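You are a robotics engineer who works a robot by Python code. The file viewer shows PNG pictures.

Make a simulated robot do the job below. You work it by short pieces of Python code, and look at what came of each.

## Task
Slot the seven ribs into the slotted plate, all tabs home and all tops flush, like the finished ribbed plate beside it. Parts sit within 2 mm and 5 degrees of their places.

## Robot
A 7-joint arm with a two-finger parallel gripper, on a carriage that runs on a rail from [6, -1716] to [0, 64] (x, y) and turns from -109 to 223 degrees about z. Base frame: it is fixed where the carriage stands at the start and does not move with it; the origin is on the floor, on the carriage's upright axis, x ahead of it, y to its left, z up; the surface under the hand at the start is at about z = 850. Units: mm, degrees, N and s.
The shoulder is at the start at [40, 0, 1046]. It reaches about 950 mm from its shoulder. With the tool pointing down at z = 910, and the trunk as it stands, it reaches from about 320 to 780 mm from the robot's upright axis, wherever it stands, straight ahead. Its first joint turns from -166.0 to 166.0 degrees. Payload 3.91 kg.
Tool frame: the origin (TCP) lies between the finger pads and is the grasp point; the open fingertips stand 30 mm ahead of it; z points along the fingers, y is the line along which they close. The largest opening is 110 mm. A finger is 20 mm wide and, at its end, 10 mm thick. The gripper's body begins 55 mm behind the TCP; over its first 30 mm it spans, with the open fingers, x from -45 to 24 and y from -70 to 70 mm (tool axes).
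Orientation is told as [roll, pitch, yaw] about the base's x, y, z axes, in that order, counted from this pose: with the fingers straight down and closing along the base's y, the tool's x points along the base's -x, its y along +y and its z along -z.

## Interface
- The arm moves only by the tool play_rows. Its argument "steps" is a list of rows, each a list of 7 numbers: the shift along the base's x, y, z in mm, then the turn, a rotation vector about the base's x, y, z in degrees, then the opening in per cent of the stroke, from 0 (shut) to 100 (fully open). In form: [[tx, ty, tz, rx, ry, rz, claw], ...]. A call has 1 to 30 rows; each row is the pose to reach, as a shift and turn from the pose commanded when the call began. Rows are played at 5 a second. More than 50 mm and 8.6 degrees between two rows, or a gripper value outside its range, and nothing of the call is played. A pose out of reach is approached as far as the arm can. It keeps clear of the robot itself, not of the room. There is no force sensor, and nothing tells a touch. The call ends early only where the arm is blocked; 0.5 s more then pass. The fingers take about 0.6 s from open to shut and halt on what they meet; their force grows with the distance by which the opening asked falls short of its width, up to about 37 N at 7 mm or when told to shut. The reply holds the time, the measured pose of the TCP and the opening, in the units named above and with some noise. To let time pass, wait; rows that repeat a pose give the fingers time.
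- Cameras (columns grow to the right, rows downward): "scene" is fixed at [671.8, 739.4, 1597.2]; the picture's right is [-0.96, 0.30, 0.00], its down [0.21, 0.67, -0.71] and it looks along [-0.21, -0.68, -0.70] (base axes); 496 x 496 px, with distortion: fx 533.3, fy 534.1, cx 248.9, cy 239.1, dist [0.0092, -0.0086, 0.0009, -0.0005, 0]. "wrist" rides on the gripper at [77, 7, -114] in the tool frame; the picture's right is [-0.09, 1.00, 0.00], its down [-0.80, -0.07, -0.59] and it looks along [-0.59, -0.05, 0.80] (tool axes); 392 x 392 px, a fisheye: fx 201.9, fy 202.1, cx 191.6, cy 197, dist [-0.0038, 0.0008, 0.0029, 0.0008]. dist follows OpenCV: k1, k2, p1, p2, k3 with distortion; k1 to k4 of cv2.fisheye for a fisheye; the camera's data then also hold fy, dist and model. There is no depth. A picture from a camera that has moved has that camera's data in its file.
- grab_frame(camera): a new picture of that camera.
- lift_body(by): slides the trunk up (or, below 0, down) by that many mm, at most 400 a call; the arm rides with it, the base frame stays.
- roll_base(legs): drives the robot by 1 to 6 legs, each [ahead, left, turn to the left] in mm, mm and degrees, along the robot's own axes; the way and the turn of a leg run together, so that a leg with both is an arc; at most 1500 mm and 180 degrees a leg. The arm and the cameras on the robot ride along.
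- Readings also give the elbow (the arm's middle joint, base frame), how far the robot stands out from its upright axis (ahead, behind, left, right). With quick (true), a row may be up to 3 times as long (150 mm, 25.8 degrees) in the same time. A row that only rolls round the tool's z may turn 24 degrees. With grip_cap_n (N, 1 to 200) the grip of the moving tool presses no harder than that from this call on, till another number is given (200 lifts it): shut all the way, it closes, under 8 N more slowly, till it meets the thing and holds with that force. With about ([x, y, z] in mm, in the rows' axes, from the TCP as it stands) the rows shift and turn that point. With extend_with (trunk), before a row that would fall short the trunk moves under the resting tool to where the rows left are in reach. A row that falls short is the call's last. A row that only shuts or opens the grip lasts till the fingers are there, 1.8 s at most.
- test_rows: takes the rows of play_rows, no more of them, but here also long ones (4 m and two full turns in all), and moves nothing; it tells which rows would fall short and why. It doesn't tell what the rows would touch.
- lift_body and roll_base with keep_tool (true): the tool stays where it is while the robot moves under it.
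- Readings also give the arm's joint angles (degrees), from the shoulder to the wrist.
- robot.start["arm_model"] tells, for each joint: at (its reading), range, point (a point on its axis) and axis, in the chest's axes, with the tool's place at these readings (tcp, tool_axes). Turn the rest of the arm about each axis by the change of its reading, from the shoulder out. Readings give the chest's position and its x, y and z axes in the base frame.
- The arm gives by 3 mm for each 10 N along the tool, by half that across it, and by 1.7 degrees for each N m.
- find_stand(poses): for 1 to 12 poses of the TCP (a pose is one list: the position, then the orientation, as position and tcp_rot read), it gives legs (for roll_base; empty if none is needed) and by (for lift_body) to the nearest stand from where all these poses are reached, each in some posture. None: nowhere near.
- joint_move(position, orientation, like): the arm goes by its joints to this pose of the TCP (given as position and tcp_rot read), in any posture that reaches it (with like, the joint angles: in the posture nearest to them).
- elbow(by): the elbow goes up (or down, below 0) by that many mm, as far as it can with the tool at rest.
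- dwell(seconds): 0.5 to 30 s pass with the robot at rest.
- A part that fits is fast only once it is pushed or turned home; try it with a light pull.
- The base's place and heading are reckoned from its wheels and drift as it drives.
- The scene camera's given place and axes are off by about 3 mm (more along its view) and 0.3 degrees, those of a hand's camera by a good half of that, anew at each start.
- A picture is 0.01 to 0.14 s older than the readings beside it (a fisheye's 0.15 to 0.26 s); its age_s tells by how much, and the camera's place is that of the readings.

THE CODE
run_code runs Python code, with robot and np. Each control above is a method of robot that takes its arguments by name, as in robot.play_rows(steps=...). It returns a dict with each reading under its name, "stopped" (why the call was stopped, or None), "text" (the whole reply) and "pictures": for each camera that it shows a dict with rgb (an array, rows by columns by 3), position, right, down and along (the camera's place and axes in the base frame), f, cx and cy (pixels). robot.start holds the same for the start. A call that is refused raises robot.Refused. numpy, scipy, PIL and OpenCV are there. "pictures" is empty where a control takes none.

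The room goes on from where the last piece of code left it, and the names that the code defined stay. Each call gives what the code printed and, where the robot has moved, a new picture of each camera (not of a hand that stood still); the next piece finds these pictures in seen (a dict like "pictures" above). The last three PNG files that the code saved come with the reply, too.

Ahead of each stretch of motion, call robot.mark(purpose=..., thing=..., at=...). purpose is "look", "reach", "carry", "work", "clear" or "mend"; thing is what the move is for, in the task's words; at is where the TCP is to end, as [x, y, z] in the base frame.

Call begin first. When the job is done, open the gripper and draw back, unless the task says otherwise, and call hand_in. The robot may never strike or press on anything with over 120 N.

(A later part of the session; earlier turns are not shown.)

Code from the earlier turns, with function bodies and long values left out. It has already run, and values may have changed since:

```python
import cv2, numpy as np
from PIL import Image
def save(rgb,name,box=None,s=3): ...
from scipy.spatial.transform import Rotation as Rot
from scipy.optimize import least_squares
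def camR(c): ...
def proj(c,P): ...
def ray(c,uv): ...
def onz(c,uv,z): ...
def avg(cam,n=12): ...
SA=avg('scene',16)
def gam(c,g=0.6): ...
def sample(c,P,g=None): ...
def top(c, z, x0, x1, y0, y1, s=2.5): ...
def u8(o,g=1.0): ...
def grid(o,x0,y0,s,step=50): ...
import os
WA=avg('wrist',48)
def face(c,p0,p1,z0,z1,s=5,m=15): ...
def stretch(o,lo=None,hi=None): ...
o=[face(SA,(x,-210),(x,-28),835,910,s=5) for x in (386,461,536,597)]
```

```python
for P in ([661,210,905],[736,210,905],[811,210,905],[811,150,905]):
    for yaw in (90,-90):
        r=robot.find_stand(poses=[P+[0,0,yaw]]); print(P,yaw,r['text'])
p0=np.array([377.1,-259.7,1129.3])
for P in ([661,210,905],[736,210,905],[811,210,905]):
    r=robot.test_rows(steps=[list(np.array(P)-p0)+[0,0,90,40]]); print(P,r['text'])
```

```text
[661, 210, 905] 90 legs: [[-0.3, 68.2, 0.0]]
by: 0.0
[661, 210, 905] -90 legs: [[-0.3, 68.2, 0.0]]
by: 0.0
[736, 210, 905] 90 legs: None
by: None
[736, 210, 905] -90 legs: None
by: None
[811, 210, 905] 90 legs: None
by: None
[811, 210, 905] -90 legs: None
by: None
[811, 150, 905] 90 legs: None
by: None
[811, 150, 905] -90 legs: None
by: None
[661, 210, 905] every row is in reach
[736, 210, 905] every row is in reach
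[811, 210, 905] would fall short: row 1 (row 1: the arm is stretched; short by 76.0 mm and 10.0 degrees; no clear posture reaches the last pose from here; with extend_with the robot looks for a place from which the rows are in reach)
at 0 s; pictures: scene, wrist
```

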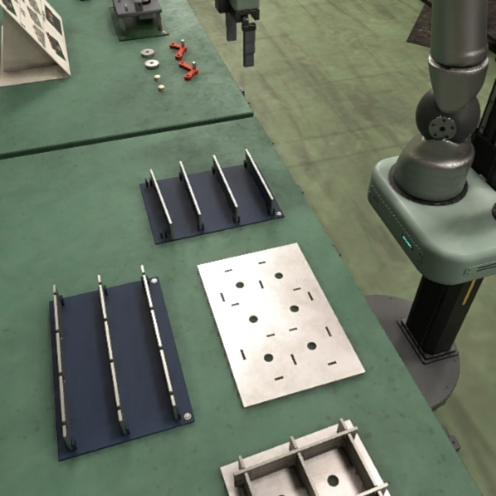

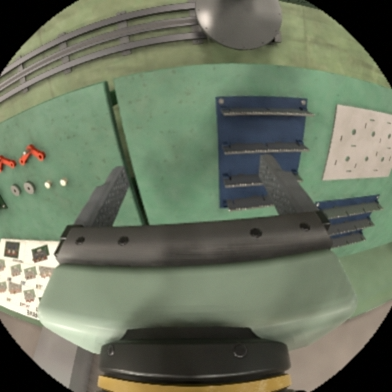

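```python
SA=avg('scene',24)
def lin(im): return (np.clip(im,0,255)/255.)**2.2
def blob(c,x,y,z,hx,hy,s=4):
    o=lin(top(c,z,x-hx,x+hx+1e-6,y-hy,y+hy+1e-6,s))[...,2]
    ys=np.arange(y-hy,y+hy+1e-6,1/s); xs=np.arange(x-hx,x+hx+1e-6,1/s); Y,X=np.meshgrid(ys,xs)
    b=np.zeros(o.shape,bool); b[:4]=b[-4:]=True; b[:,:4]=b[:,-4:]=True
    A=np.stack([np.ones(b.sum()),X[b]-x,Y[b]-y],1); k=np.linalg.lstsq(A,o[b],rcond=None)[0]
    bg=k[0]+k[1]*(X-x)+k[2]*(Y-y); w=np.clip(1-o/bg-0.04,0,None)
    return (w*X).sum()/w.sum(),(w*Y).sum()/w.sum(),w.sum()/s/s
Lsl=[(387.5,192),(387.5,272),(463,140),(463,306),(538,148),(538,273)]
Ssl=[(445,89),(511,89),(405,169.5),(521,169.5),(443,250),(483,250),(406,331),(496,331)]
Hol=[(x,y) for x in (425,500.5) for y in (129.5,210,290.5)]
mL=np.array([blob(SA,x,y,856,7,16) for x,y in Lsl]); mS=np.array([blob(SA,x,y,856,12,8) for x,y in Ssl]); mH=np.array([blob(SA,x,y,856,13,13) for x,y in Hol])
c0=mH[:,:2].mean(0); print(c0)
np.set_printoptions(precision=2,suppress=True,linewidth=150)
for m in (mL,mS,mH): print(np.c_[m[:,:2]-c0,m[:,2]])
Image.fromarray(u8(top(SA,856,350,575,45,375,4.5),1.5)).save('a.png')
for a in (0,6,8,10,12):
    print(a,[round(float(np.hypot(811-225*np.sin(np.radians(a)),yg-64)),1) for yg in (210,195,150,100)])
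```

```text
[462.70985843 209.73782171]
[[-74.94 -17.93  83.94]
 [-75.3   61.94  77.78]
 [  0.36 -70.09  80.4 ]
 [ -0.26  95.43  81.55]
 [ 75.58 -62.23  72.61]
 [ 75.09  63.09  82.11]]
[[ -17.69 -120.93   56.87]
 [  48.42 -120.23   45.4 ]
 [ -57.8   -40.36   52.88]
 [  58.31  -39.67   49.78]
 [ -20.24   40.41   49.86]
 [  19.95   40.58   54.5 ]
 [ -56.62  120.64   57.71]
 [  33.66  120.97   58.02]]
[[-37.28 -80.56 173.5 ]
 [-37.74  -0.2  178.85]
 [-37.89  80.37 174.78]
 [ 37.94 -80.34 169.26]
 [ 37.57   0.09 179.64]
 [ 37.4   80.65 174.17]]
0 [824.0, 821.5, 815.5, 811.8]
6 [800.9, 798.3, 792.2, 788.3]
8 [793.2, 790.6, 784.4, 780.5]
10 [785.6, 783.0, 776.7, 772.8]
12 [778.0, 775.4, 769.0, 765.1]
at 0 s; pictures: a.png
```

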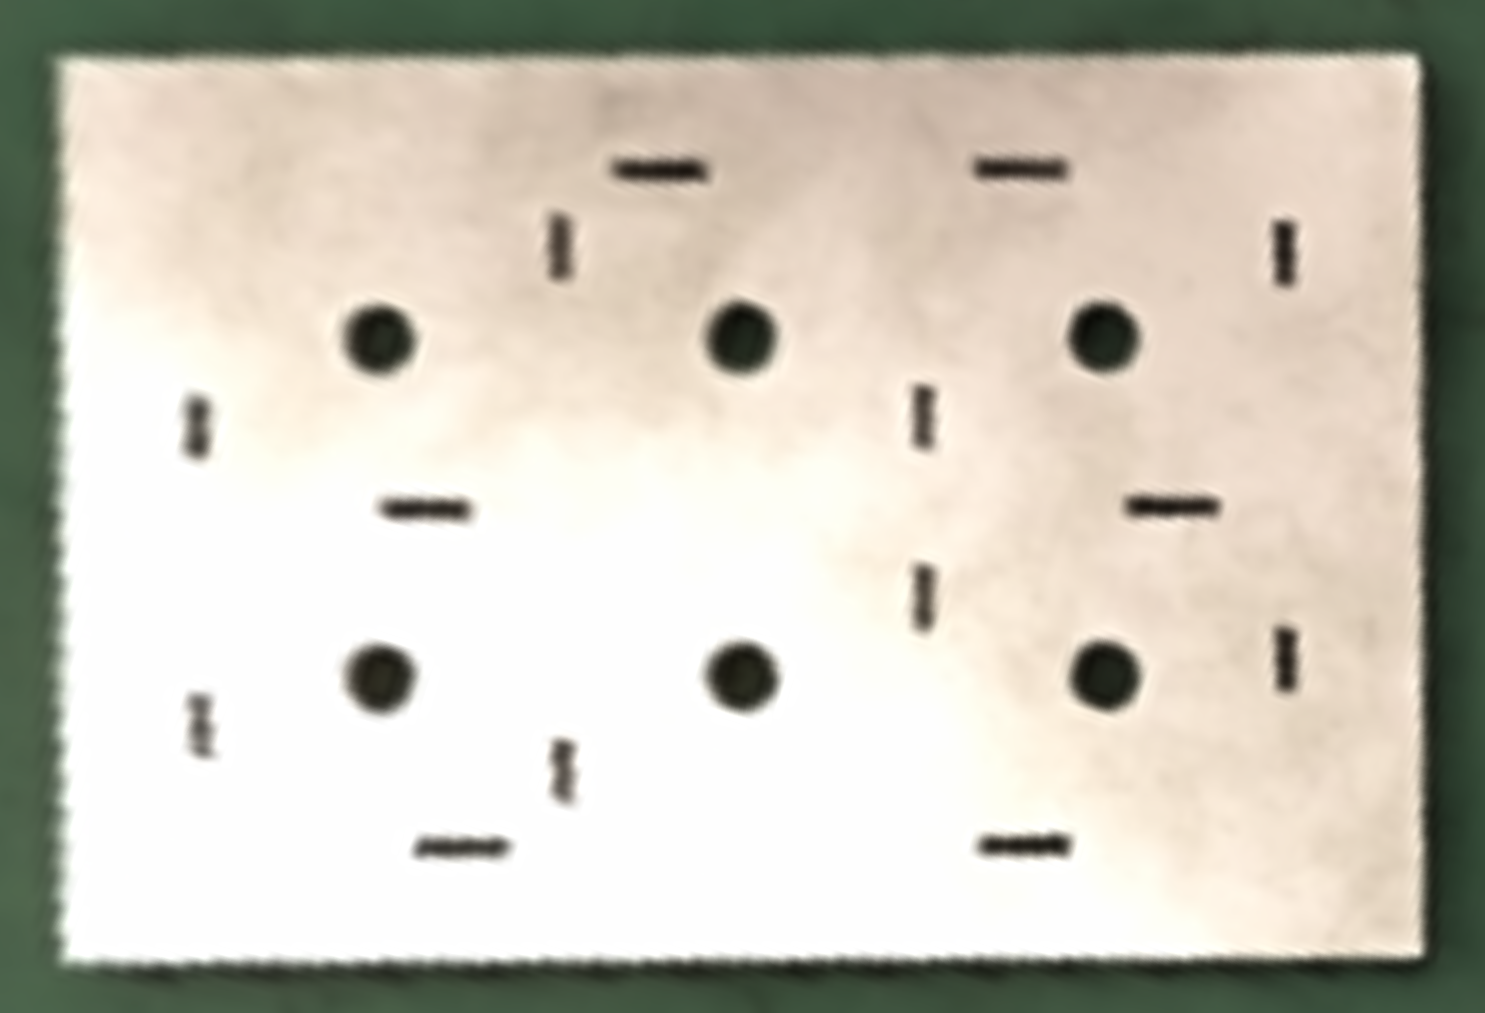

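```python
robot.mark(purpose="reach",thing="long ribs in their rack",at=[377,-196,1129])
r=robot.roll_base(legs=[[0,64,0]])
print(r['text'])
last=r
def Rtool(rpy):
    return Rot.from_euler('xyz',rpy,degrees=True).as_matrix()@np.diag([-1.,1,-1])
p0=np.array(r['position'])
for b in (0,15,30):
  for a in (8,10,12,14,16):
    R=Rot.from_euler('y',-a,degrees=True)*Rot.from_euler('x',b,degrees=True)*Rot.from_euler('z',90,degrees=True)
    z=R.apply([0,0,-1]); T=np.array([811,205,890])-20*z
    t=robot.test_rows(steps=[list(T-p0)+list(R.as_rotvec(degrees=True))+[30]])
    print(b,a,z,t['text'][:230])
```

```text
t: 1.2
position: [378.0, -197.2, 1129.7]
tcp_rot: [0.0, 0.0, 0.0]
gripper_width: 110.2
joint angles: [41.3, 5.5, 4.0, 104.4, -0.4, 70.1, -37.2]
elbow: [100.9, 16.8, 1420.2]
trunk travel left (down, up): [-491.0, 99.0]
robot x, y, heading: [0.0, 63.9, -0.2]
stands out: [431.0, 209.0, 243.0, 1990.0]
chest position: [-0.5, 63.0, 1046.2]
chest axes: [[1.0, 0.0, 0.0], [0.0, 1.0, -0.0001], [0.0, 0.0001, 1.0]]
0 8 [ 0.14  0.   -0.99] would fall short: row 1 (row 1: the arm is stretched; short by 14.0 mm and 2.0 degrees; no clear posture reaches the last pose from here; it does with the tool turned by [0.0, -30.0, 0.0] degrees about the base axes; with extend_w
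0 10 [ 0.17 -0.   -0.98] would fall short: row 1 (row 1: the arm is stretched; short by 4.0 mm and 0.0 degrees; the last pose is in reach with the trunk moved by 50.0 mm; with extend_with the robot looks for a place from which the rows are in reach)
0 12 [ 0.21  0.   -0.98] every row is in reach
0 14 [ 0.24  0.   -0.97] every row is in reach
0 16 [ 0.28  0.   -0.96] every row is in reach
15 8 [ 0.13  0.26 -0.96] every row is in reach
15 10 [ 0.17  0.26 -0.95] every row is in reach
15 12 [ 0.2   0.26 -0.94] every row is in reach
15 14 [ 0.23  0.26 -0.94] every row is in reach
15 16 [ 0.27  0.26 -0.93] every row is in reach
30 8 [ 0.12  0.5  -0.86] every row is in reach
30 10 [ 0.15  0.5  -0.85] every row is in reach
30 12 [ 0.18  0.5  -0.85] every row is in reach
30 14 [ 0.21  0.5  -0.84] every row is in reach
30 16 [ 0.24  0.5  -0.83] every row is in reach
at 1 s; pictures: scene, wrist
```

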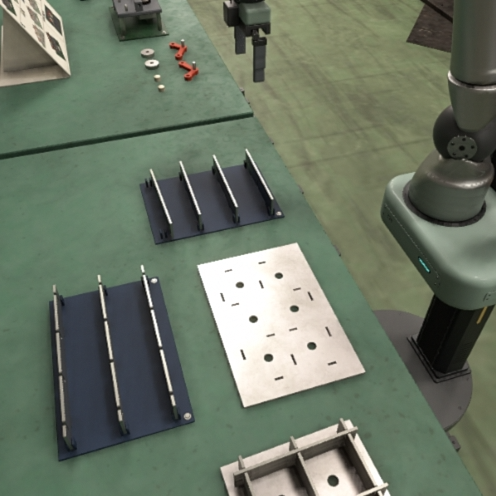

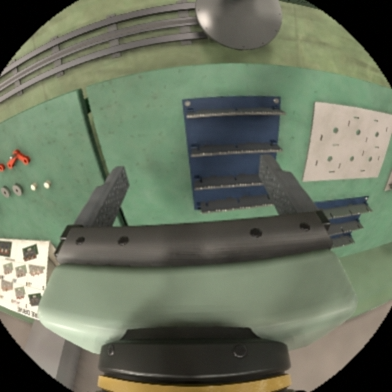

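```python
WB=avg('wrist',48); SB=avg('scene',12)
print({k:WB[k] for k in ('position','right','down','along')})
o=[face(WB,(x,-205),(x,-25),835,910,s=5) for x in (382,457,532,596)]
Image.fromarray(stretch(np.vstack(o),20,110)).save('a.png')
o=[face(WB,(x,70),(x,350),835,910,s=4) for x in (659,734,809)]
Image.fromarray(stretch(np.vstack(o),20,120)).save('b.png')
Image.fromarray(grid(u8(top(WB,856,200,850,-300,600,1.7),0.8),200,-300,1.7)).save('c.png')
```

```text
{'position': array([ 300.8, -188.3, 1243.2]), 'right': array([0.09, 1.  , 0.  ]), 'down': array([ 0.8 , -0.07,  0.59]), 'along': array([ 0.59, -0.05, -0.8 ])}
at 1 s; pictures: a.png, b.png, c.png
```

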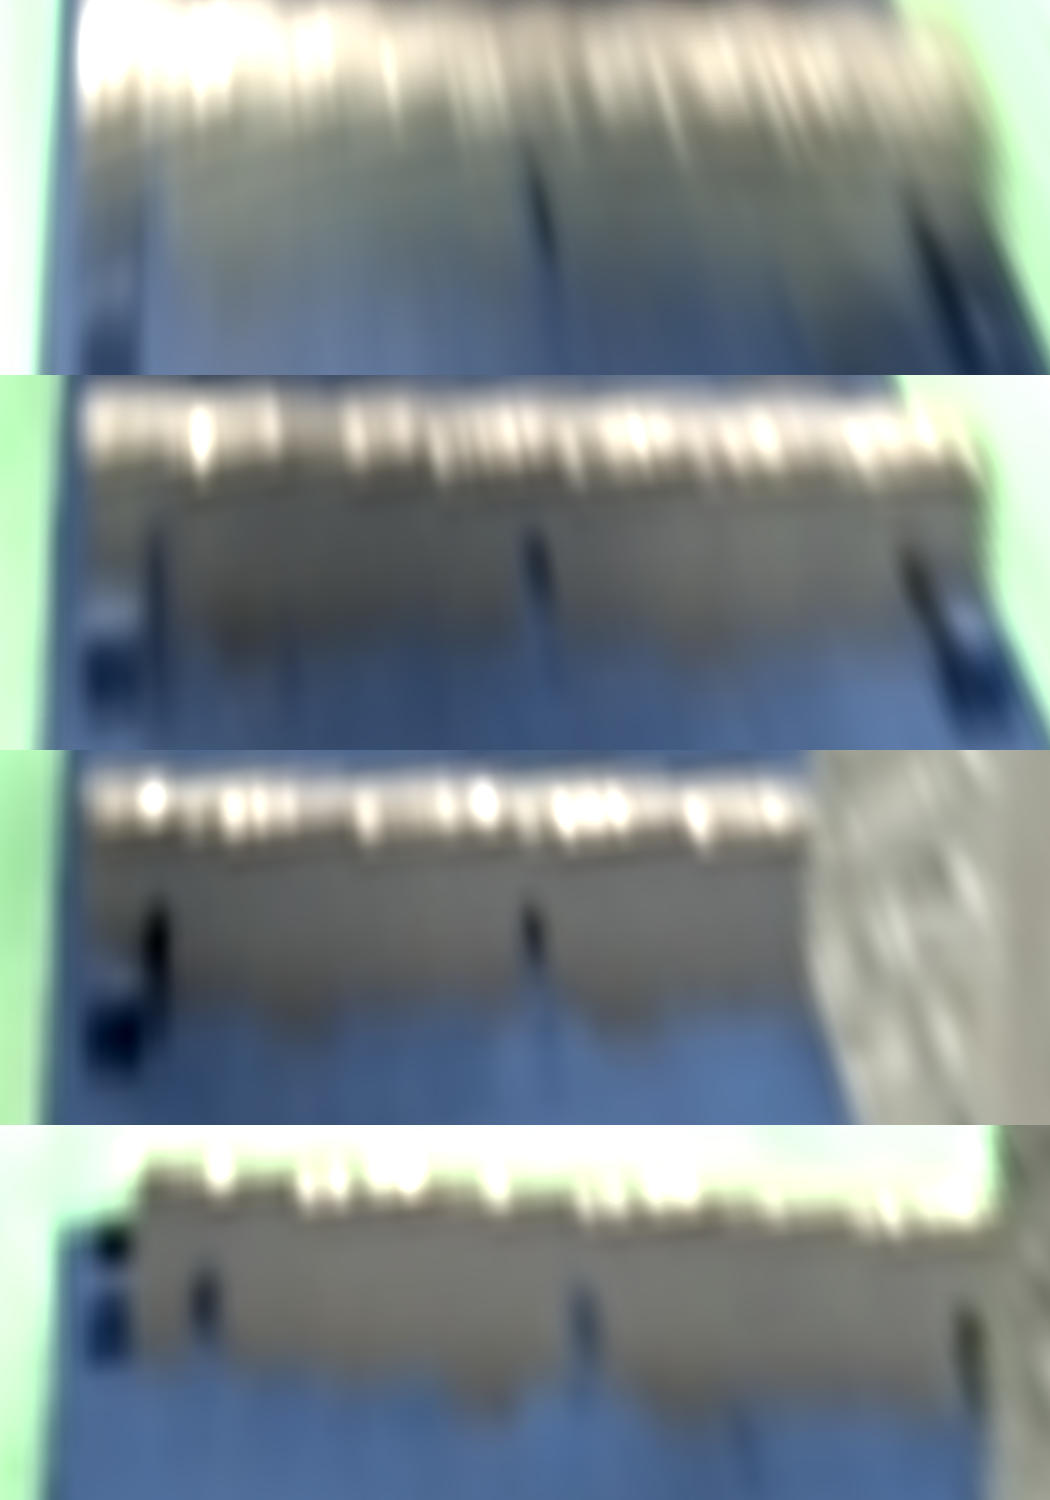

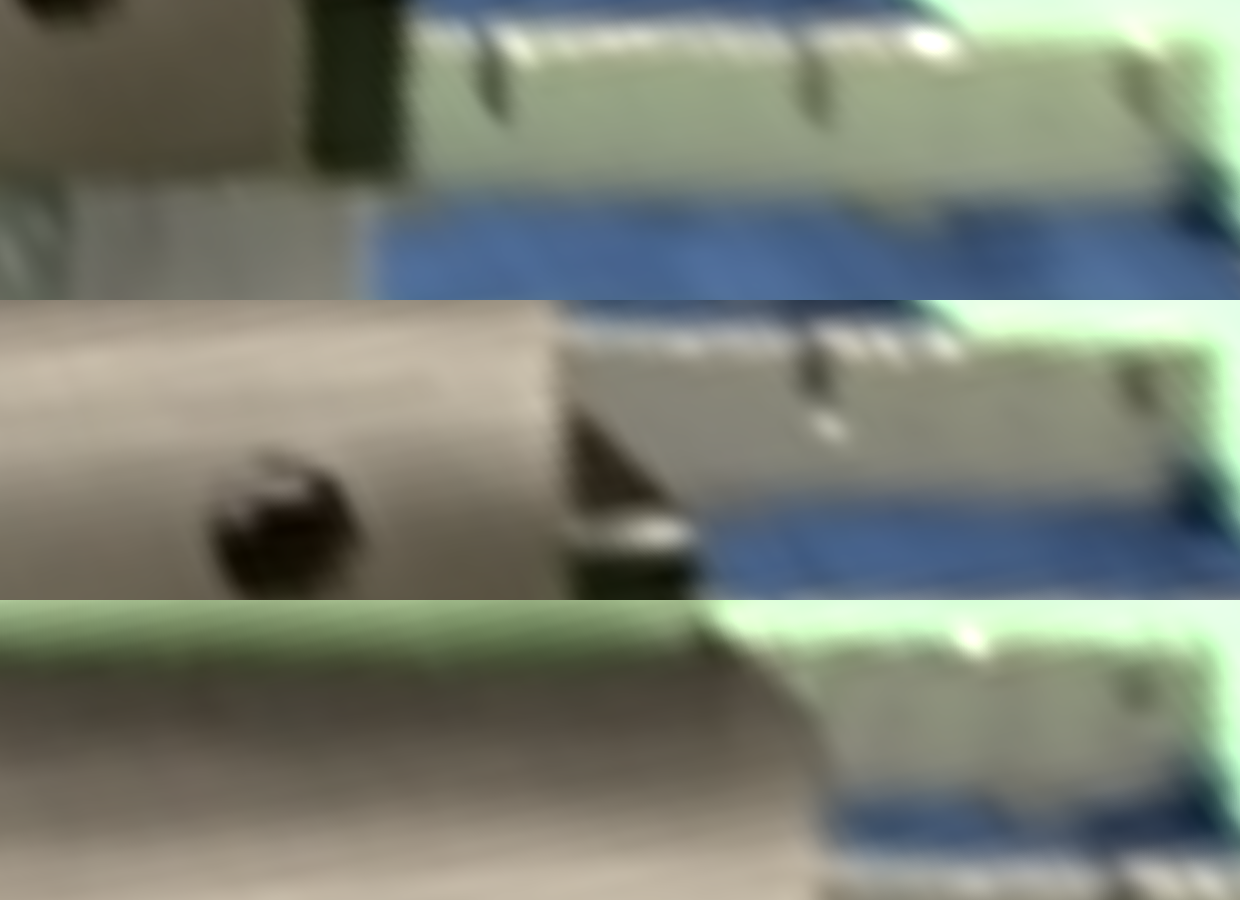

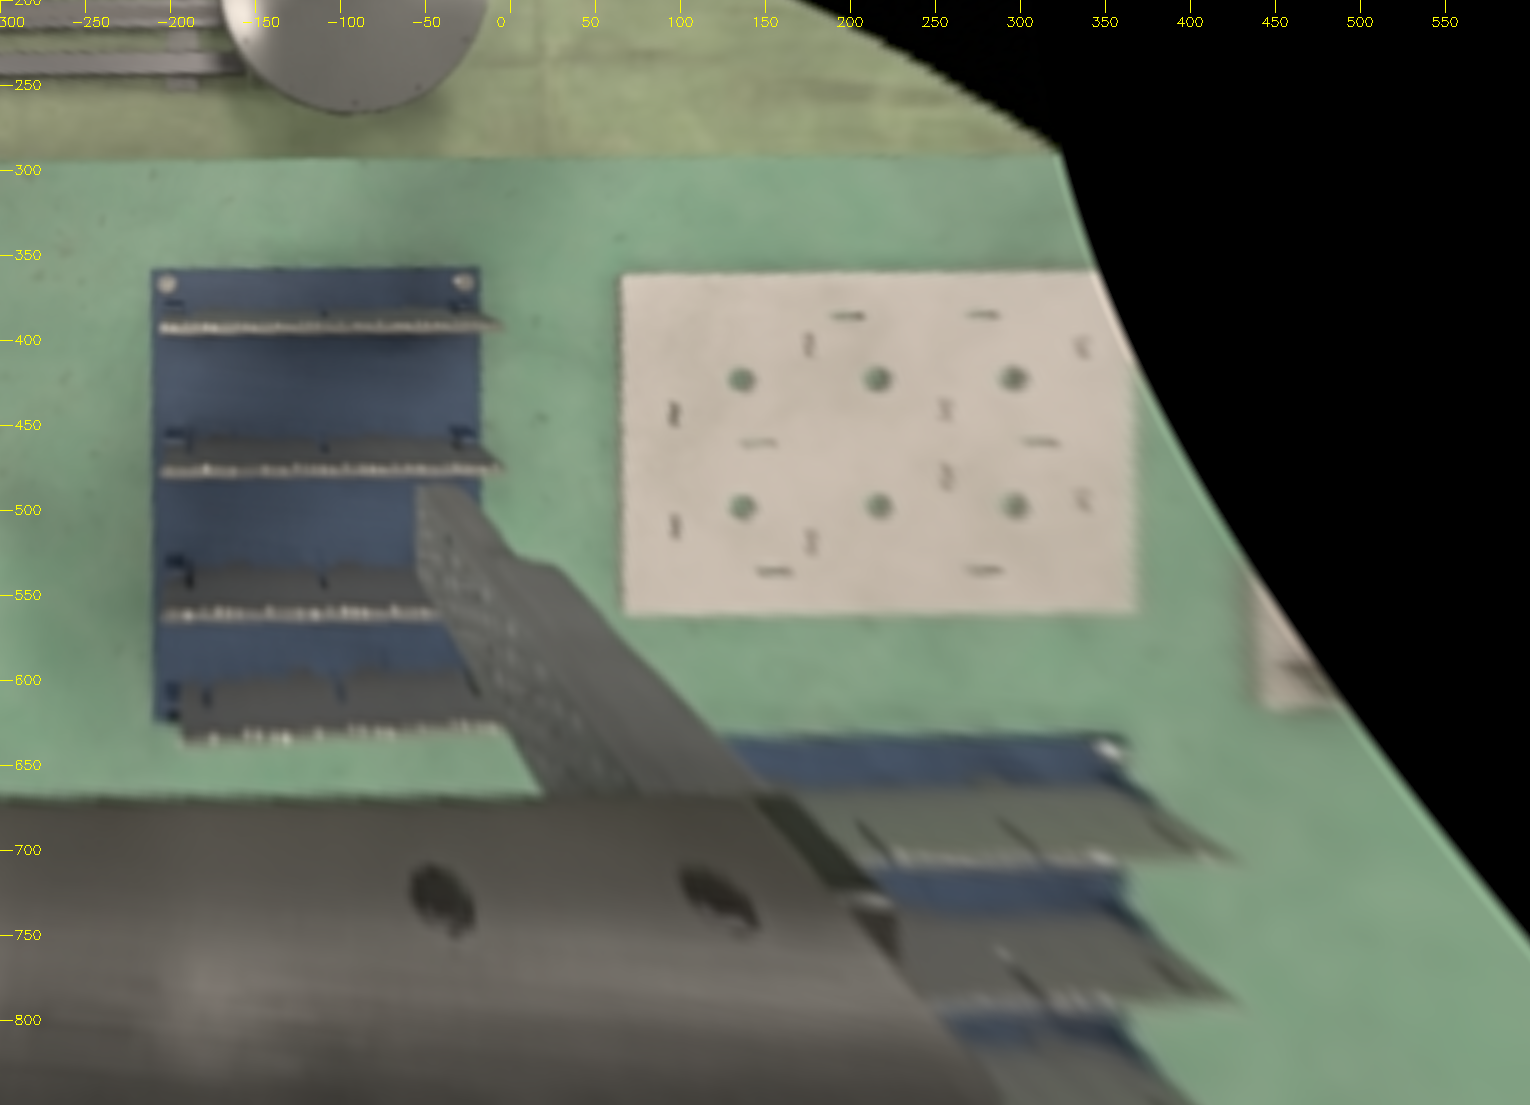

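```python
from scipy.spatial.transform import Slerp
from scipy.interpolate import PchipInterpolator
F=np.diag([-1.,1,-1])
cmd={'p':np.array([377.0,-196.0,1129.2]),'R':Rot.identity(),'g':100.}
LOG=[]
def ori(yaw,a=0,b=0):
    return Rot.from_euler('y',-a,degrees=True)*Rot.from_euler('x',b,degrees=True)*Rot.from_euler('z',yaw,degrees=True)
def play(poses,show=True,**kw):
    global last
    assert len(poses)<=30,len(poses)
    rows=[[float(v) for v in list(np.array(p)-cmd['p'])+list((R*cmd['R'].inv()).as_rotvec(degrees=True))+[g]] for p,R,g in poses]
    r=robot.play_rows(steps=rows,**kw); last=r
    cmd['p'],cmd['R'],cmd['g']=np.array(poses[-1][0],float),poses[-1][1],poses[-1][2]
    LOG.append((cmd['p'].copy(),cmd['R'],cmd['g'],{k:v for k,v in r.items() if k!='pictures'}))
    if show: print('t',r['t'],'cmd',cmd['p'],cmd['R'].as_euler('xyz',degrees=True),'| pos',r['position'],r['tcp_rot'],'w',r['gripper_width'],'stop',r['stopped'],'q',r['joint angles'],'chest',r['chest position'])
    if r['stopped']: print(r['text'])
    return r
def path(wps,vmax=42,wmax=8.0,ease=True):
    # wps: (p,(yaw,a,b),g); smooth path from the commanded pose through the waypoints
    P=np.array([list(cmd['p'])+list(cmd['o'])+[cmd['g']]]+[list(p)+list(o)+[g] for p,o,g in wps],float)
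    d=np.maximum(np.linalg.norm(np.diff(P[:,:3],axis=0),axis=1)/vmax,np.linalg.norm(np.diff(P[:,3:6],axis=0),axis=1)/wmax)+1e-6
    s=np.r_[0,np.cumsum(d)]
    f=PchipInterpolator(s,P,axis=0) if len(P)>2 else (lambda u: P[0]+(P[1]-P[0])*(np.asarray(u)[:,None]/s[-1]))
    u=np.linspace(0,s[-1],2000); Q=f(u)
    dl=np.maximum(np.linalg.norm(np.diff(Q[:,:3],axis=0),axis=1)/vmax,np.linalg.norm(np.diff(Q[:,3:6],axis=0),axis=1)/wmax)+1e-9
    L=np.r_[0,np.cumsum(dl)]
    for n in range(1,200):
        w=np.array([min(1,(i+1)/2.5,(n-i)/3.0) if ease else 1 for i in range(n)])
        if w.sum()>=L[-1]: break
    Q=f(np.interp(np.cumsum(w)/w.sum()*L[-1],L,u)); Q[-1]=P[-1]
    return Q
def run(Q,**kw):
    Q=np.array(Q,float)
    for i in range(0,len(Q),30):
        q=Q[i:i+30]
        r=play([(x[:3],ori(*x[3:6]),float(np.clip(x[6],0,100))) for x in q],**kw); cmd['o']=q[-1,3:6].copy()
        if r['stopped']: break
    return r
def go(wps,vmax=42,wmax=8.0,ease=True,**kw): return run(path(wps,vmax,wmax,ease),**kw)
cmd['o']=np.zeros(3)
robot.mark(purpose="reach",thing="first long rib",at=[570,120,990])
go([((570,120,990),(90,0,0),28)])
W1=avg('wrist',48); S1=avg('scene',12)
save(gam(W1,0.8),'a.png',s=3)
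Image.fromarray(grid(u8(top(W1,856,330,860,0,420,2.5),0.8),330,0,2.5)).save('b.png')
o=[face(W1,(x,70),(x,350),835,910,s=4) for x in (659,734,809)]
Image.fromarray(stretch(np.vstack(o),20,120)).save('c.png')
```

```text
t 4.6 cmd [570. 120. 990.] [ 0.  0. 90.] | pos [569.6, 121.0, 988.9] [-0.1, 0.2, 90.0] w 31.1 stop None q [13.1, 30.2, 26.1, 95.9, -15.6, 57.4, -71.6] chest [-0.5, 63.3, 1046.2]
at 5 s; pictures: scene, wrist, a.png, b.png, c.png
```

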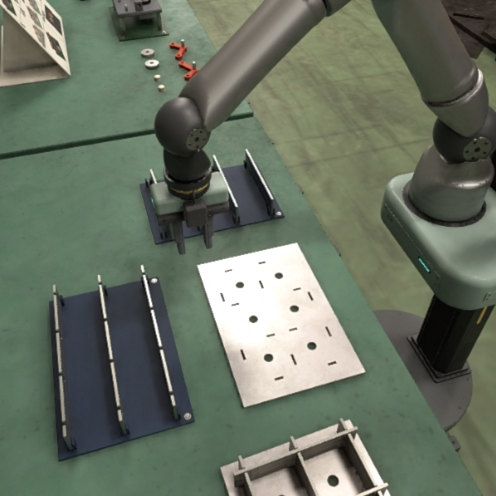

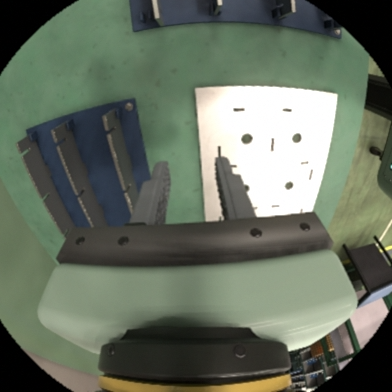

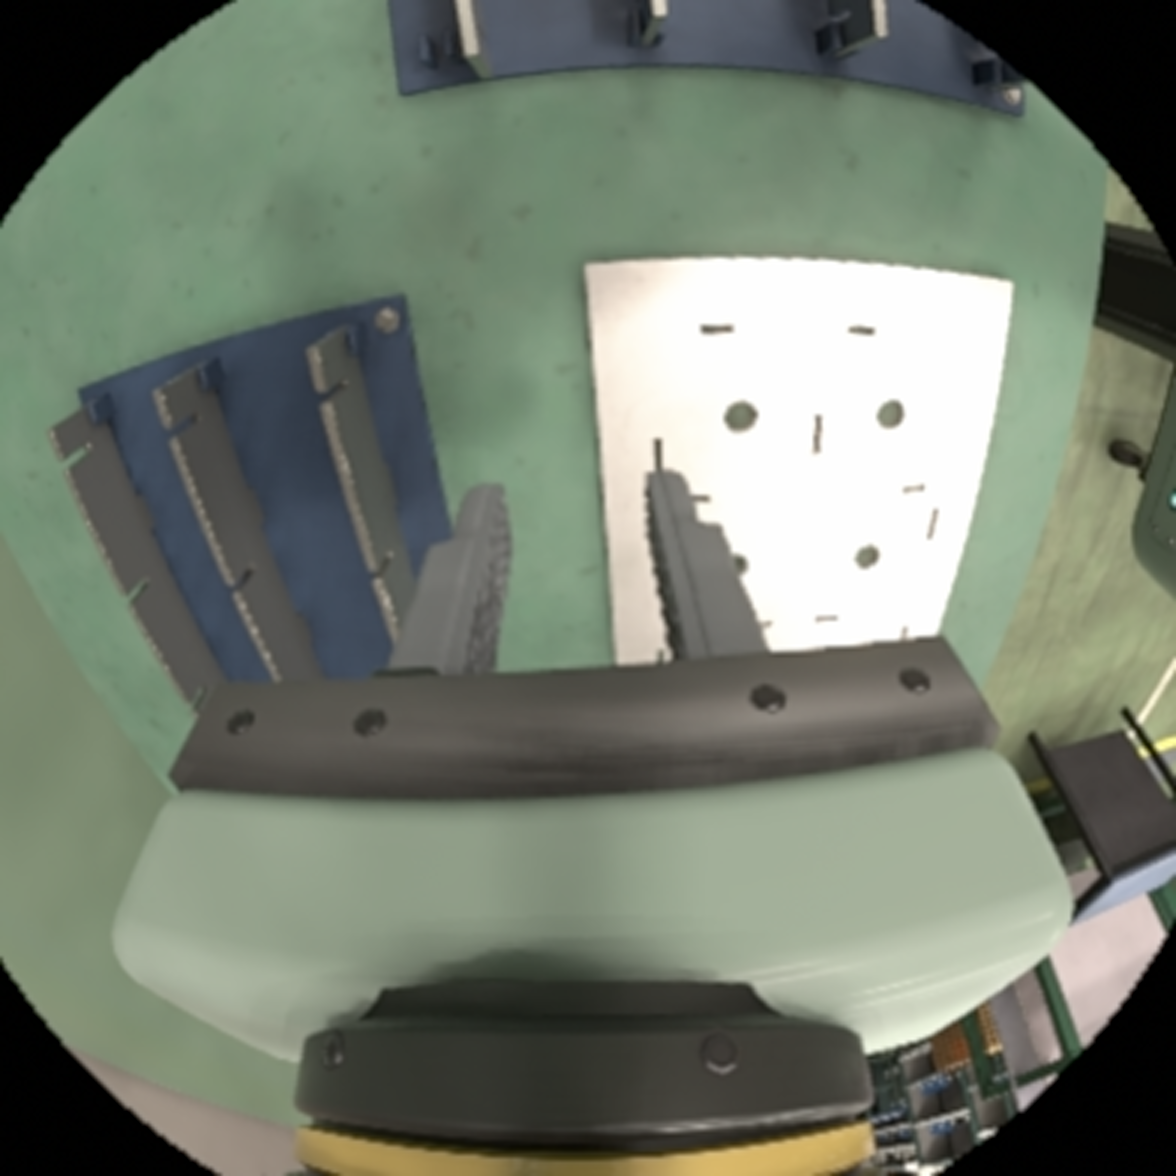

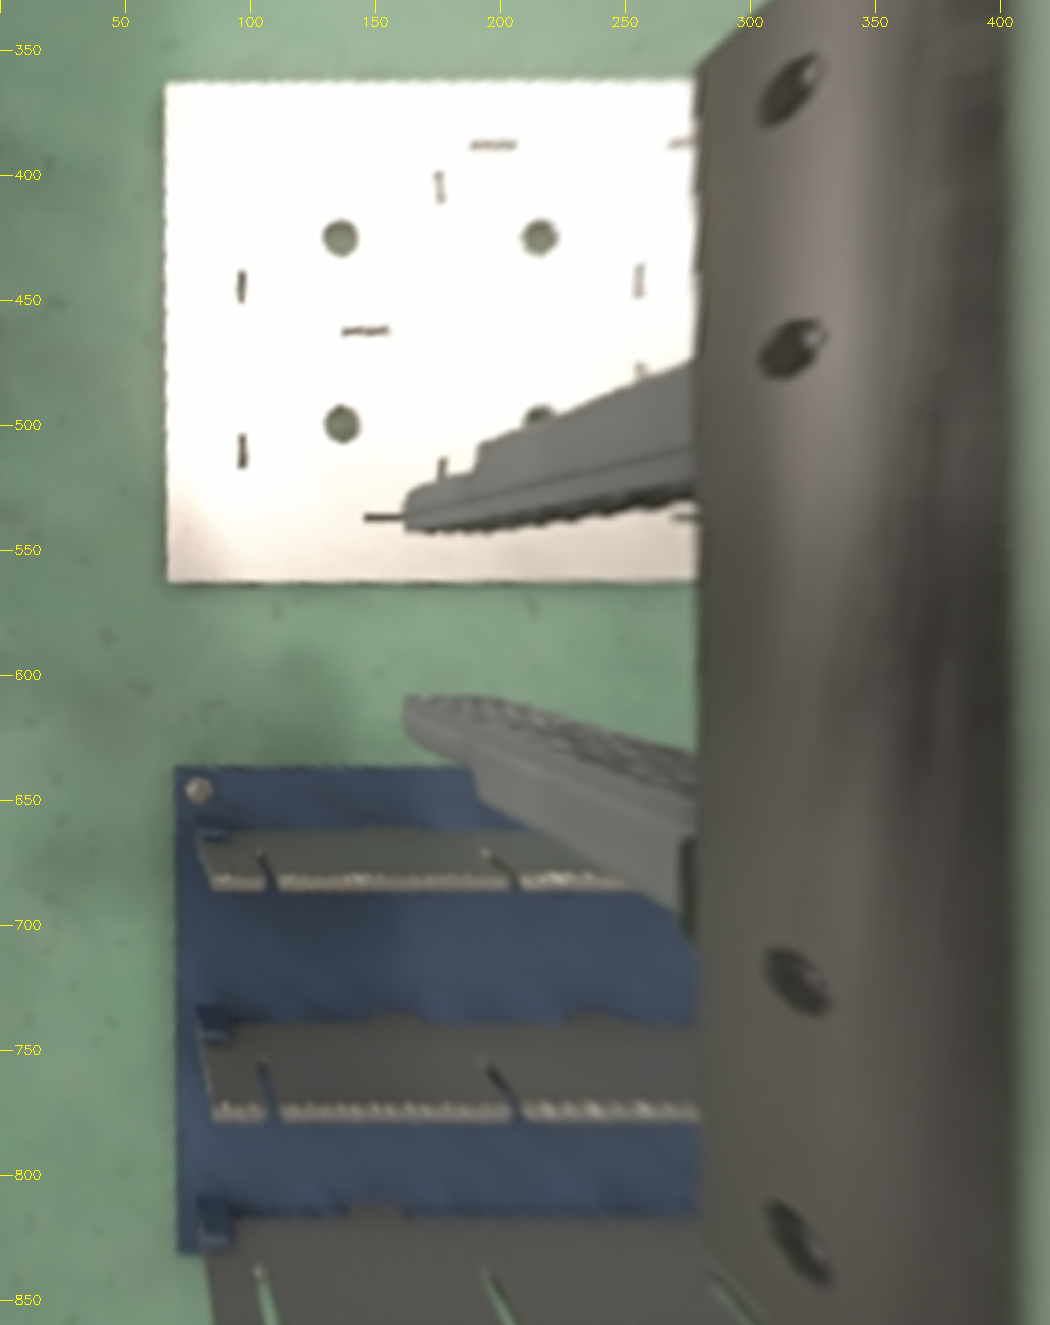

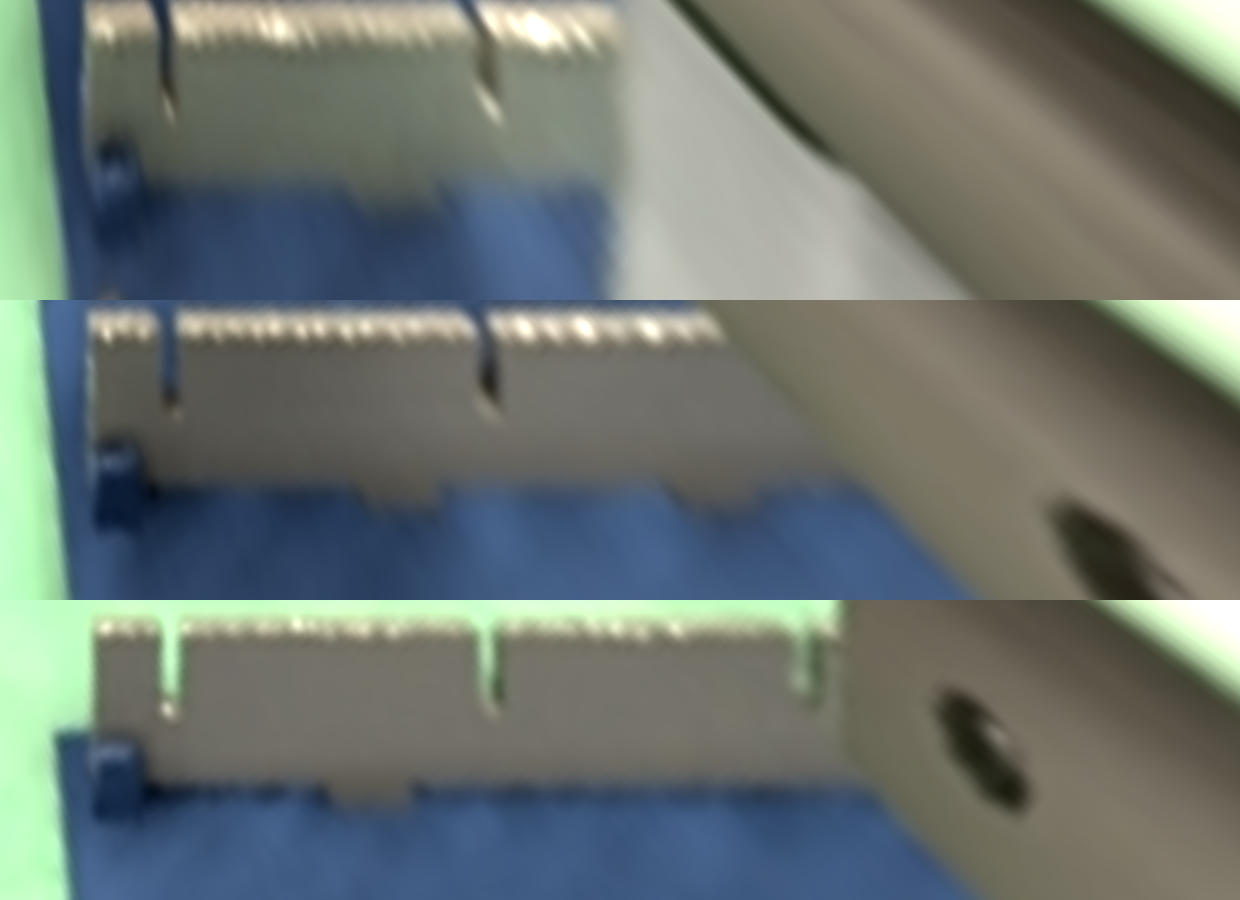

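```python
from scipy.ndimage import map_coordinates, gaussian_filter1d
def gray(c,ch=None):
    key='g%s'%ch
    if key not in c:
        im=c['img']; g=im@np.array([.45,.25,.3]) if ch is None else im[...,ch]
        from scipy.ndimage import spline_filter
        c[key]=spline_filter(g,3)
    return c[key]
def cdelta(c,d):
    # d: shift (world), rotvec deg (world)
    R=Rot.from_rotvec(d[3:6],degrees=True).as_matrix(); M=camR(c)@R.T
    o={k:c[k] for k in ('f','fy','cx','cy','dist','model')}
    o.update(position=c['position']+d[:3],right=M[0],down=M[1],along=M[2])
    for k in ('img','rgb'):
        if k in c: o[k]=c[k]
    return o
def seg(a,b,n,step=2.,m=1.5):
    # points along a..b; n = direction from bright to dark side
    a=np.array(a,float);b=np.array(b,float);L=np.linalg.norm(b-a);k=max(2,int((L-2*m)/step)+1)
    t=np.linspace(m/L,1-m/L,k)[:,None]
    return np.c_[a+(b-a)*t,np.tile((b-a)/L,(k,1)),np.tile(n,(k,1))]
PLs={-75:(-18,62),0:(-70,95),75:(-62.3,62.3)}
PSs={-120:(-18,48),-40:(-58,58),40:(-20,20),120:(-56,34)}
def plate_model(W=100,L=150,hr=7.5,sw=2.25,ll=10.3,sl=7.3):
    E=[];K=[]
    def add(e,k): E.append(e);K.extend([k]*len(e))
    for s in (-1,1):
        add(seg((s*W,-L,0),(s*W,L,0),(s,0,0),3,5),0); add(seg((-W,s*L,0),(W,s*L,0),(0,s,0),3,5),1)
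    th=np.linspace(0,2*np.pi,24,endpoint=False); cs,sn=np.cos(th),np.sin(th); z=0*th
    for x in (-37.5,37.5):
        for y in (-80,0,80): add(np.c_[x+hr*cs,y+hr*sn,z,-sn,cs,z,-cs,-sn,z],2)
    for x,ys in PLs.items():
        for y in ys:
            for s in (-1,1): add(seg((x+s*sw,y-ll,0),(x+s*sw,y+ll,0),(-s,0,0),2,2.5),3)
    for y,xs in PSs.items():
        for x in xs:
            for s in (-1,1): add(seg((x-sl,y+s*sw,0),(x+sl,y+s*sw,0),(0,-s,0),2,2.5),4)
    return np.vstack(E),np.array(K)
def xf(E,pose):
    R=Rot.from_rotvec(pose[3:6],degrees=True).as_matrix() if len(pose)==6 else Rot.from_euler('z',pose[3],degrees=True).as_matrix()
    return np.c_[E[:,:3]@R.T+pose[:3],E[:,3:6]@R.T,E[:,6:9]@R.T]
def edges(c,cam,E,rng=2.0,thr=8,ch=None):
    uv=proj(cam,E[:,:3]); t=proj(cam,E[:,:3]+.2*E[:,3:6])-uv; t/=np.linalg.norm(t,axis=1)[:,None]+1e-12
    n=np.c_[-t[:,1],t[:,0]]; d=proj(cam,E[:,:3]+.2*E[:,6:9])-uv; n*=np.sign((n*d).sum(1))[:,None]
    ss=np.arange(-rng-1,rng+1.001,.1); g=gray(c,ch)
    pr=0
    for k in (-.5,0,.5):
        q=uv[:,None]+ss[None,:,None]*n[:,None]+k*t[:,None]
        pr=pr+map_coordinates(g,[q[...,1],q[...,0]],order=3,prefilter=False,mode='nearest')/3
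    gr=-gaussian_filter1d(pr,3,axis=1,order=1)*10
    w=gr[:,10:-10]; i=w.argmax(1); ok=(i>0)&(i<w.shape[1]-1); i=i+10; r=np.arange(len(E))
    a,b,d=gr[r,i-1],gr[r,i],gr[r,i+1]; off=ss[i]+.1*.5*(a-d)/np.minimum(a-2*b+d,-1e-9)
    H=g.shape[0]; ok&=(b>thr)&(uv>3).all(1)&(uv<H-4).all(1)
    if c['model']=='fisheye': ok&=np.hypot(uv[:,0]-c['cx'],uv[:,1]-c['cy'])<205
    return uv+off[:,None]*n,n,ok,b
def boxhit(o,P,lo,hi):
    d=P-o
    with np.errstate(divide='ignore',invalid='ignore'):
        t1=(np.array(lo)-o)/d; t2=(np.array(hi)-o)/d
    tn=np.minimum(t1,t2).max(1); tf=np.maximum(t1,t2).min(1)
    return (tn<tf)&(tf>0)&(tn<0.999)
# mount of the wrist camera in the tool frame
MT=np.array([76.8,7.4,-114.3]); MR=camR(WA)@F   # rows: camera axes in tool axes
def toolof(c):
    Rt=camR(c).T@MR; return c['position']-Rt@MT,Rt
def handmask(c,P,w):
    p,Rt=toolof(c); q=(P-p)@Rt; m=np.zeros(len(P),bool)
    for s in (-1,1):
        y=sorted([s*(w/2-2),s*(w/2+13)]); m|=boxhit(MT,q,(-12,y[0],-60),(12,y[1],32))
        y=sorted([s*(w/2-2),s*(w/2+22)]); m|=boxhit(MT,q,(-13,y[0],-60),(13,y[1],5))
    uv=proj(c,P); m|=uv[:,1]>222-(uv[:,0]-130)*0.06-3
    return m
for c,w in ((WA,110),(WB,110),(W1,31)): c['w']=w; print(toolof(c)[0],Rot.from_matrix(toolof(c)[1]@F).as_euler('xyz',degrees=True))
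def wcam(c,mount,dv):
    p,Rt=toolof(c)
    return cdelta(c,np.r_[Rt@mount[:3]+dv[:3],Rt@mount[3:]+dv[3:]])
def show(c,pts,name,box=None,s=3,g=0.8):
    box=box or (0,0,c['rgb'].shape[1],c['rgb'].shape[0])
    im=cv2.resize(np.ascontiguousarray(gam(c,g)[box[1]:box[3],box[0]:box[2]]),None,fx=s,fy=s,interpolation=cv2.INTER_CUBIC)
    for P,col in pts:
        for u,v in P: cv2.circle(im,(int(round(((u-box[0]+.5)*s-.5)*16)),int(round(((v-box[1]+.5)*s-.5)*16))),16,col,-1,cv2.LINE_AA,4)
    Image.fromarray(im).save(name)
PE,PK=plate_model()
# first: each view by itself, plate pose free
def fitplate(c,cam,p0,mask=None,rngs=(4,2,1.5),free=(0,1,2,3,4,5)):
    p=np.array(p0,float); free=list(free)
    for rng in rngs:
        E=xf(PE,p); m,n,ok,b=edges(c,cam,E,rng)
        if mask is not None: ok&=~mask(E[:,:3])
        def res(x):
            q=p.copy(); q[free]=x[:-3]; bi=x[-3:][[0,0,1,2,2]][PK[ok]]
            return ((proj(cam,xf(PE[ok],q)[:,:3])-m[ok])*n[ok]).sum(1)+bi
        r=least_squares(res,np.r_[p[free],0,0,0],loss='soft_l1',f_scale=.2); p[free]=r.x[:-3]
    return p,r.x[-3:],np.std(r.fun),ok,m
for nm,c,p0 in (('SA',SA,(462.7,209.7,856,0,0,.2)),('WA',WA,(460.5,216.5,856,0,0,.2)),('WB',WB,(460.5,217,856,0,0,.2)),('W1',W1,(462,216.5,856,0,0,.2))):
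    for free in ((0,1,2,3,4,5),(0,1,2,5)):
        p,b,sd,ok,m=fitplate(c,c,p0,(lambda P:handmask(c,P,c['w'])) if 'w' in c else None,free=free); print(nm,p,b,sd,ok.sum())
show(W1,[(m[ok],(255,0,0))],'a.png',(180,70,350,230),8)
```

```text
[ 377.4 -259.6 1129.9] [0. 0. 0.]
[ 377.57 -195.62 1128.87] [ 0.05  0.01 -0.01]
[570.86 120.58 990.22] [-0.25  0.31 90.03]
SA [463.41 211.37 858.05  -0.25  -0.1    0.27] [0.21 0.09 0.19] 0.09879544618563967 642
SA [463.87 212.53 859.7    0.     0.     0.2 ] [0.13 0.1  0.18] 0.13345004070694935 642
WA [460.33 216.25 856.07  -0.05  -0.07   0.35] [ 0.13  0.15 -0.25] 0.10742224020453582 462
WA [460.35 216.37 856.04   0.     0.     0.37] [ 0.14  0.15 -0.25] 0.10863380668476726 462
WB [460.57 216.9  855.75   0.08  -0.25   0.34] [ 0.07  0.14 -0.18] 0.12985137131965155 562
WB [460.44 216.46 856.23   0.     0.     0.35] [ 0.1   0.14 -0.18] 0.1350881551325117 562
W1 [461.56 216.88 854.75  -0.02  -0.39   0.21] [0.39 0.21 0.33] 0.15655770399480537 348
W1 [461.58 216.92 854.4    0.     0.     0.23] [0.34 0.22 0.34] 0.1697825967094286 347
at 5 s; pictures: a.png
```

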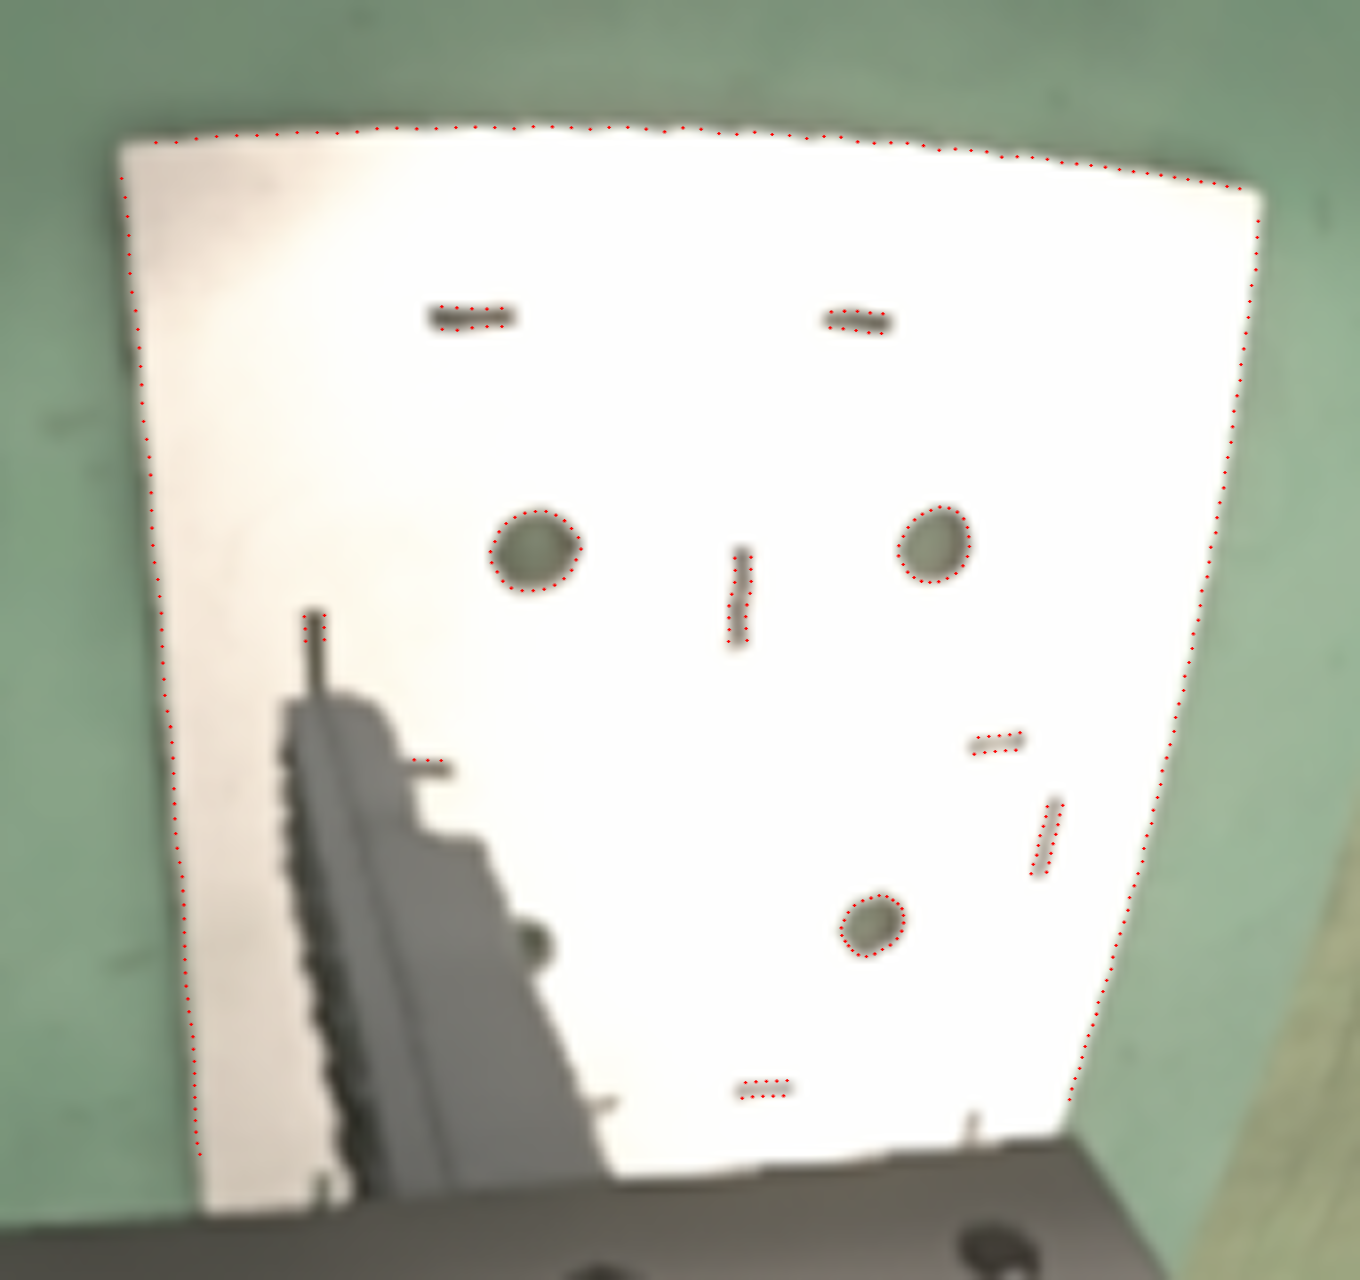

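```python
PL=np.array([461.0,216.7,855.2,0,0,0.3])
def anchor(c,p):
    # camera moved so that the plate fitted at p lands on PL
    R=Rot.from_rotvec(PL[3:],degrees=True)*Rot.from_rotvec(p[3:],degrees=True).inv()
    pos=R.apply(c['position']-p[:3])+PL[:3]
    return cdelta(c,np.r_[pos-c['position'],R.as_rotvec(degrees=True)])
for nm,c,p0 in (('SA',SA,(463.4,211.4,858,0,0,.2)),('WA',WA,(460.5,216.5,856,0,0,.2)),('WB',WB,(460.5,217,856,0,0,.2)),('W1',W1,(462,216.5,855,0,0,.2))):
    p,b,sd,ok,m=fitplate(c,c,p0,(lambda P:handmask(c,P,c['w'])) if 'w' in c else None)
    c['cam']=anchor(c,p); print(nm,c['cam']['position']-c['position'])
SC=SA['cam']
def ribtop(L,t,notch=(),nw=5.0,step=2.):
    # rib frame: x across, y along, z up, origin at top centre
    br=[-L/2]+[v for k in notch for v in (k-nw/2,k+nw/2)]+[L/2]; E=[];K=[]
    for a,b in zip(br[::2],br[1::2]):
        for s in (-1,1):
            e=seg((s*t/2,a,0),(s*t/2,b,0),(s,0,0),step,3); E.append(e); K+=[0]*len(e)
        for y,s in ((a,-1),(b,1)):
            e=seg((-t/2,y,0),(t/2,y,0),(0,s,0),1,t/2-.5); E.append(e); K+=[1]*len(e)
    return np.vstack(E),np.array(K)
NL=(-120,-40,40,120)
LE,LK=ribtop(280,4,NL); SE,SK=ribtop(180,4)
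def fitrib(views,E0,K,p0,free=(0,1,2,5),rngs=(2.5,1.5,1.2)):
    p=np.array(p0,float); free=list(free)
    for rng in rngs:
        E=xf(E0,p); M=[]
        for c in views:
            m,n,ok,b=edges(c,c['cam'],E,rng,thr=5)
            if 'w' in c: ok&=~handmask(c,E[:,:3],c['w'])
            M.append((m,n,ok))
        def res(x):
            q=p.copy(); q[free]=x[:len(free)]; bi=x[len(free):].reshape(-1,2); P=xf(E0,q)[:,:3]
            return np.concatenate([(((proj(c['cam'],P)-m)*n).sum(1)+bi[i][K])[ok]*(1+K[ok]) for i,(c,(m,n,ok)) in enumerate(zip(views,M))]+[bi.ravel()*.3])
        r=least_squares(res,np.r_[p[free],np.zeros(2*len(views))],loss='soft_l1',f_scale=.2); p[free]=r.x[:len(free)]
    return p,r.x[len(free):],np.std(r.fun),M
RL={};RS={}
pts=[]
for i,x in enumerate((662,737,812)):
    p,b,sd,M=fitrib([SA,W1],LE,LK,(x,217.5,900,0,0,.3)); RL[i+1]=p; print('L',i+1,p,b,sd,[m[2].sum() for m in M]); pts+=[(M[1][0][M[1][2]],(255,0,0))]
show(W1,pts,'a.png',(0,85,170,245),8)
pts=[]
for i,(x,y,w) in enumerate(((382,-113,.3),(457,-113,.3),(532,-113,.3),(594,-104,2.8))):
    p,b,sd,M=fitrib([SA,WA,WB],SE,SK,(x,y,899,0,0,w)); RS[i+1]=p; print('S',i+1,p,b,sd,[m[2].sum() for m in M]); pts+=[(M[0][0][M[0][2]],(255,0,0))]
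show(SA,pts,'b.png',(130,135,300,255),8)
```

```text
SA [-1.33  2.2  -0.92]
WA [ 0.74  0.22 -1.13]
WB [1.87 0.46 0.74]
W1 [ 1.41 -0.12 -0.32]
L 1 [661.18 217.65 898.69   0.     0.     0.32] [ 0.12 -0.29  0.29  0.43] 0.2126407426972844 [np.int64(254), np.int64(93)]
L 2 [736.02 218.64 899.49   0.     0.     0.31] [ 0.08 -0.31  0.26  0.71] 0.30389458998102753 [np.int64(254), np.int64(136)]
L 3 [810.79 219.27 899.33   0.     0.     0.27] [ 0.09 -0.31 -0.12 -1.01] 0.17889157462922473 [np.int64(254), np.int64(70)]
S 1 [ 382.81 -114.04  898.56    0.      0.      0.29] [0.2  0.07 0.21 0.35 0.23 0.21] 0.19337220822409315 [np.int64(180), np.int64(174), np.int64(174)]
S 2 [ 457.77 -115.16  898.35    0.      0.      0.33] [ 0.21  0.18  0.25 -0.08  0.32 -0.76] 0.20002917771536546 [np.int64(180), np.int64(130), np.int64(137)]
S 3 [ 532.76 -113.4   898.43    0.      0.      0.25] [0.17 0.04 0.44 0.32 0.42 0.12] 0.15028908343638706 [np.int64(180), np.int64(71), np.int64(135)]
S 4 [ 595.5  -103.44  898.71    0.      0.      2.62] [0.14 0.   0.38 0.88 0.25 0.  ] 0.2637638895110074 [np.int64(180), np.int64(50), np.int64(82)]
at 5 s; pictures: a.png, b.png
```

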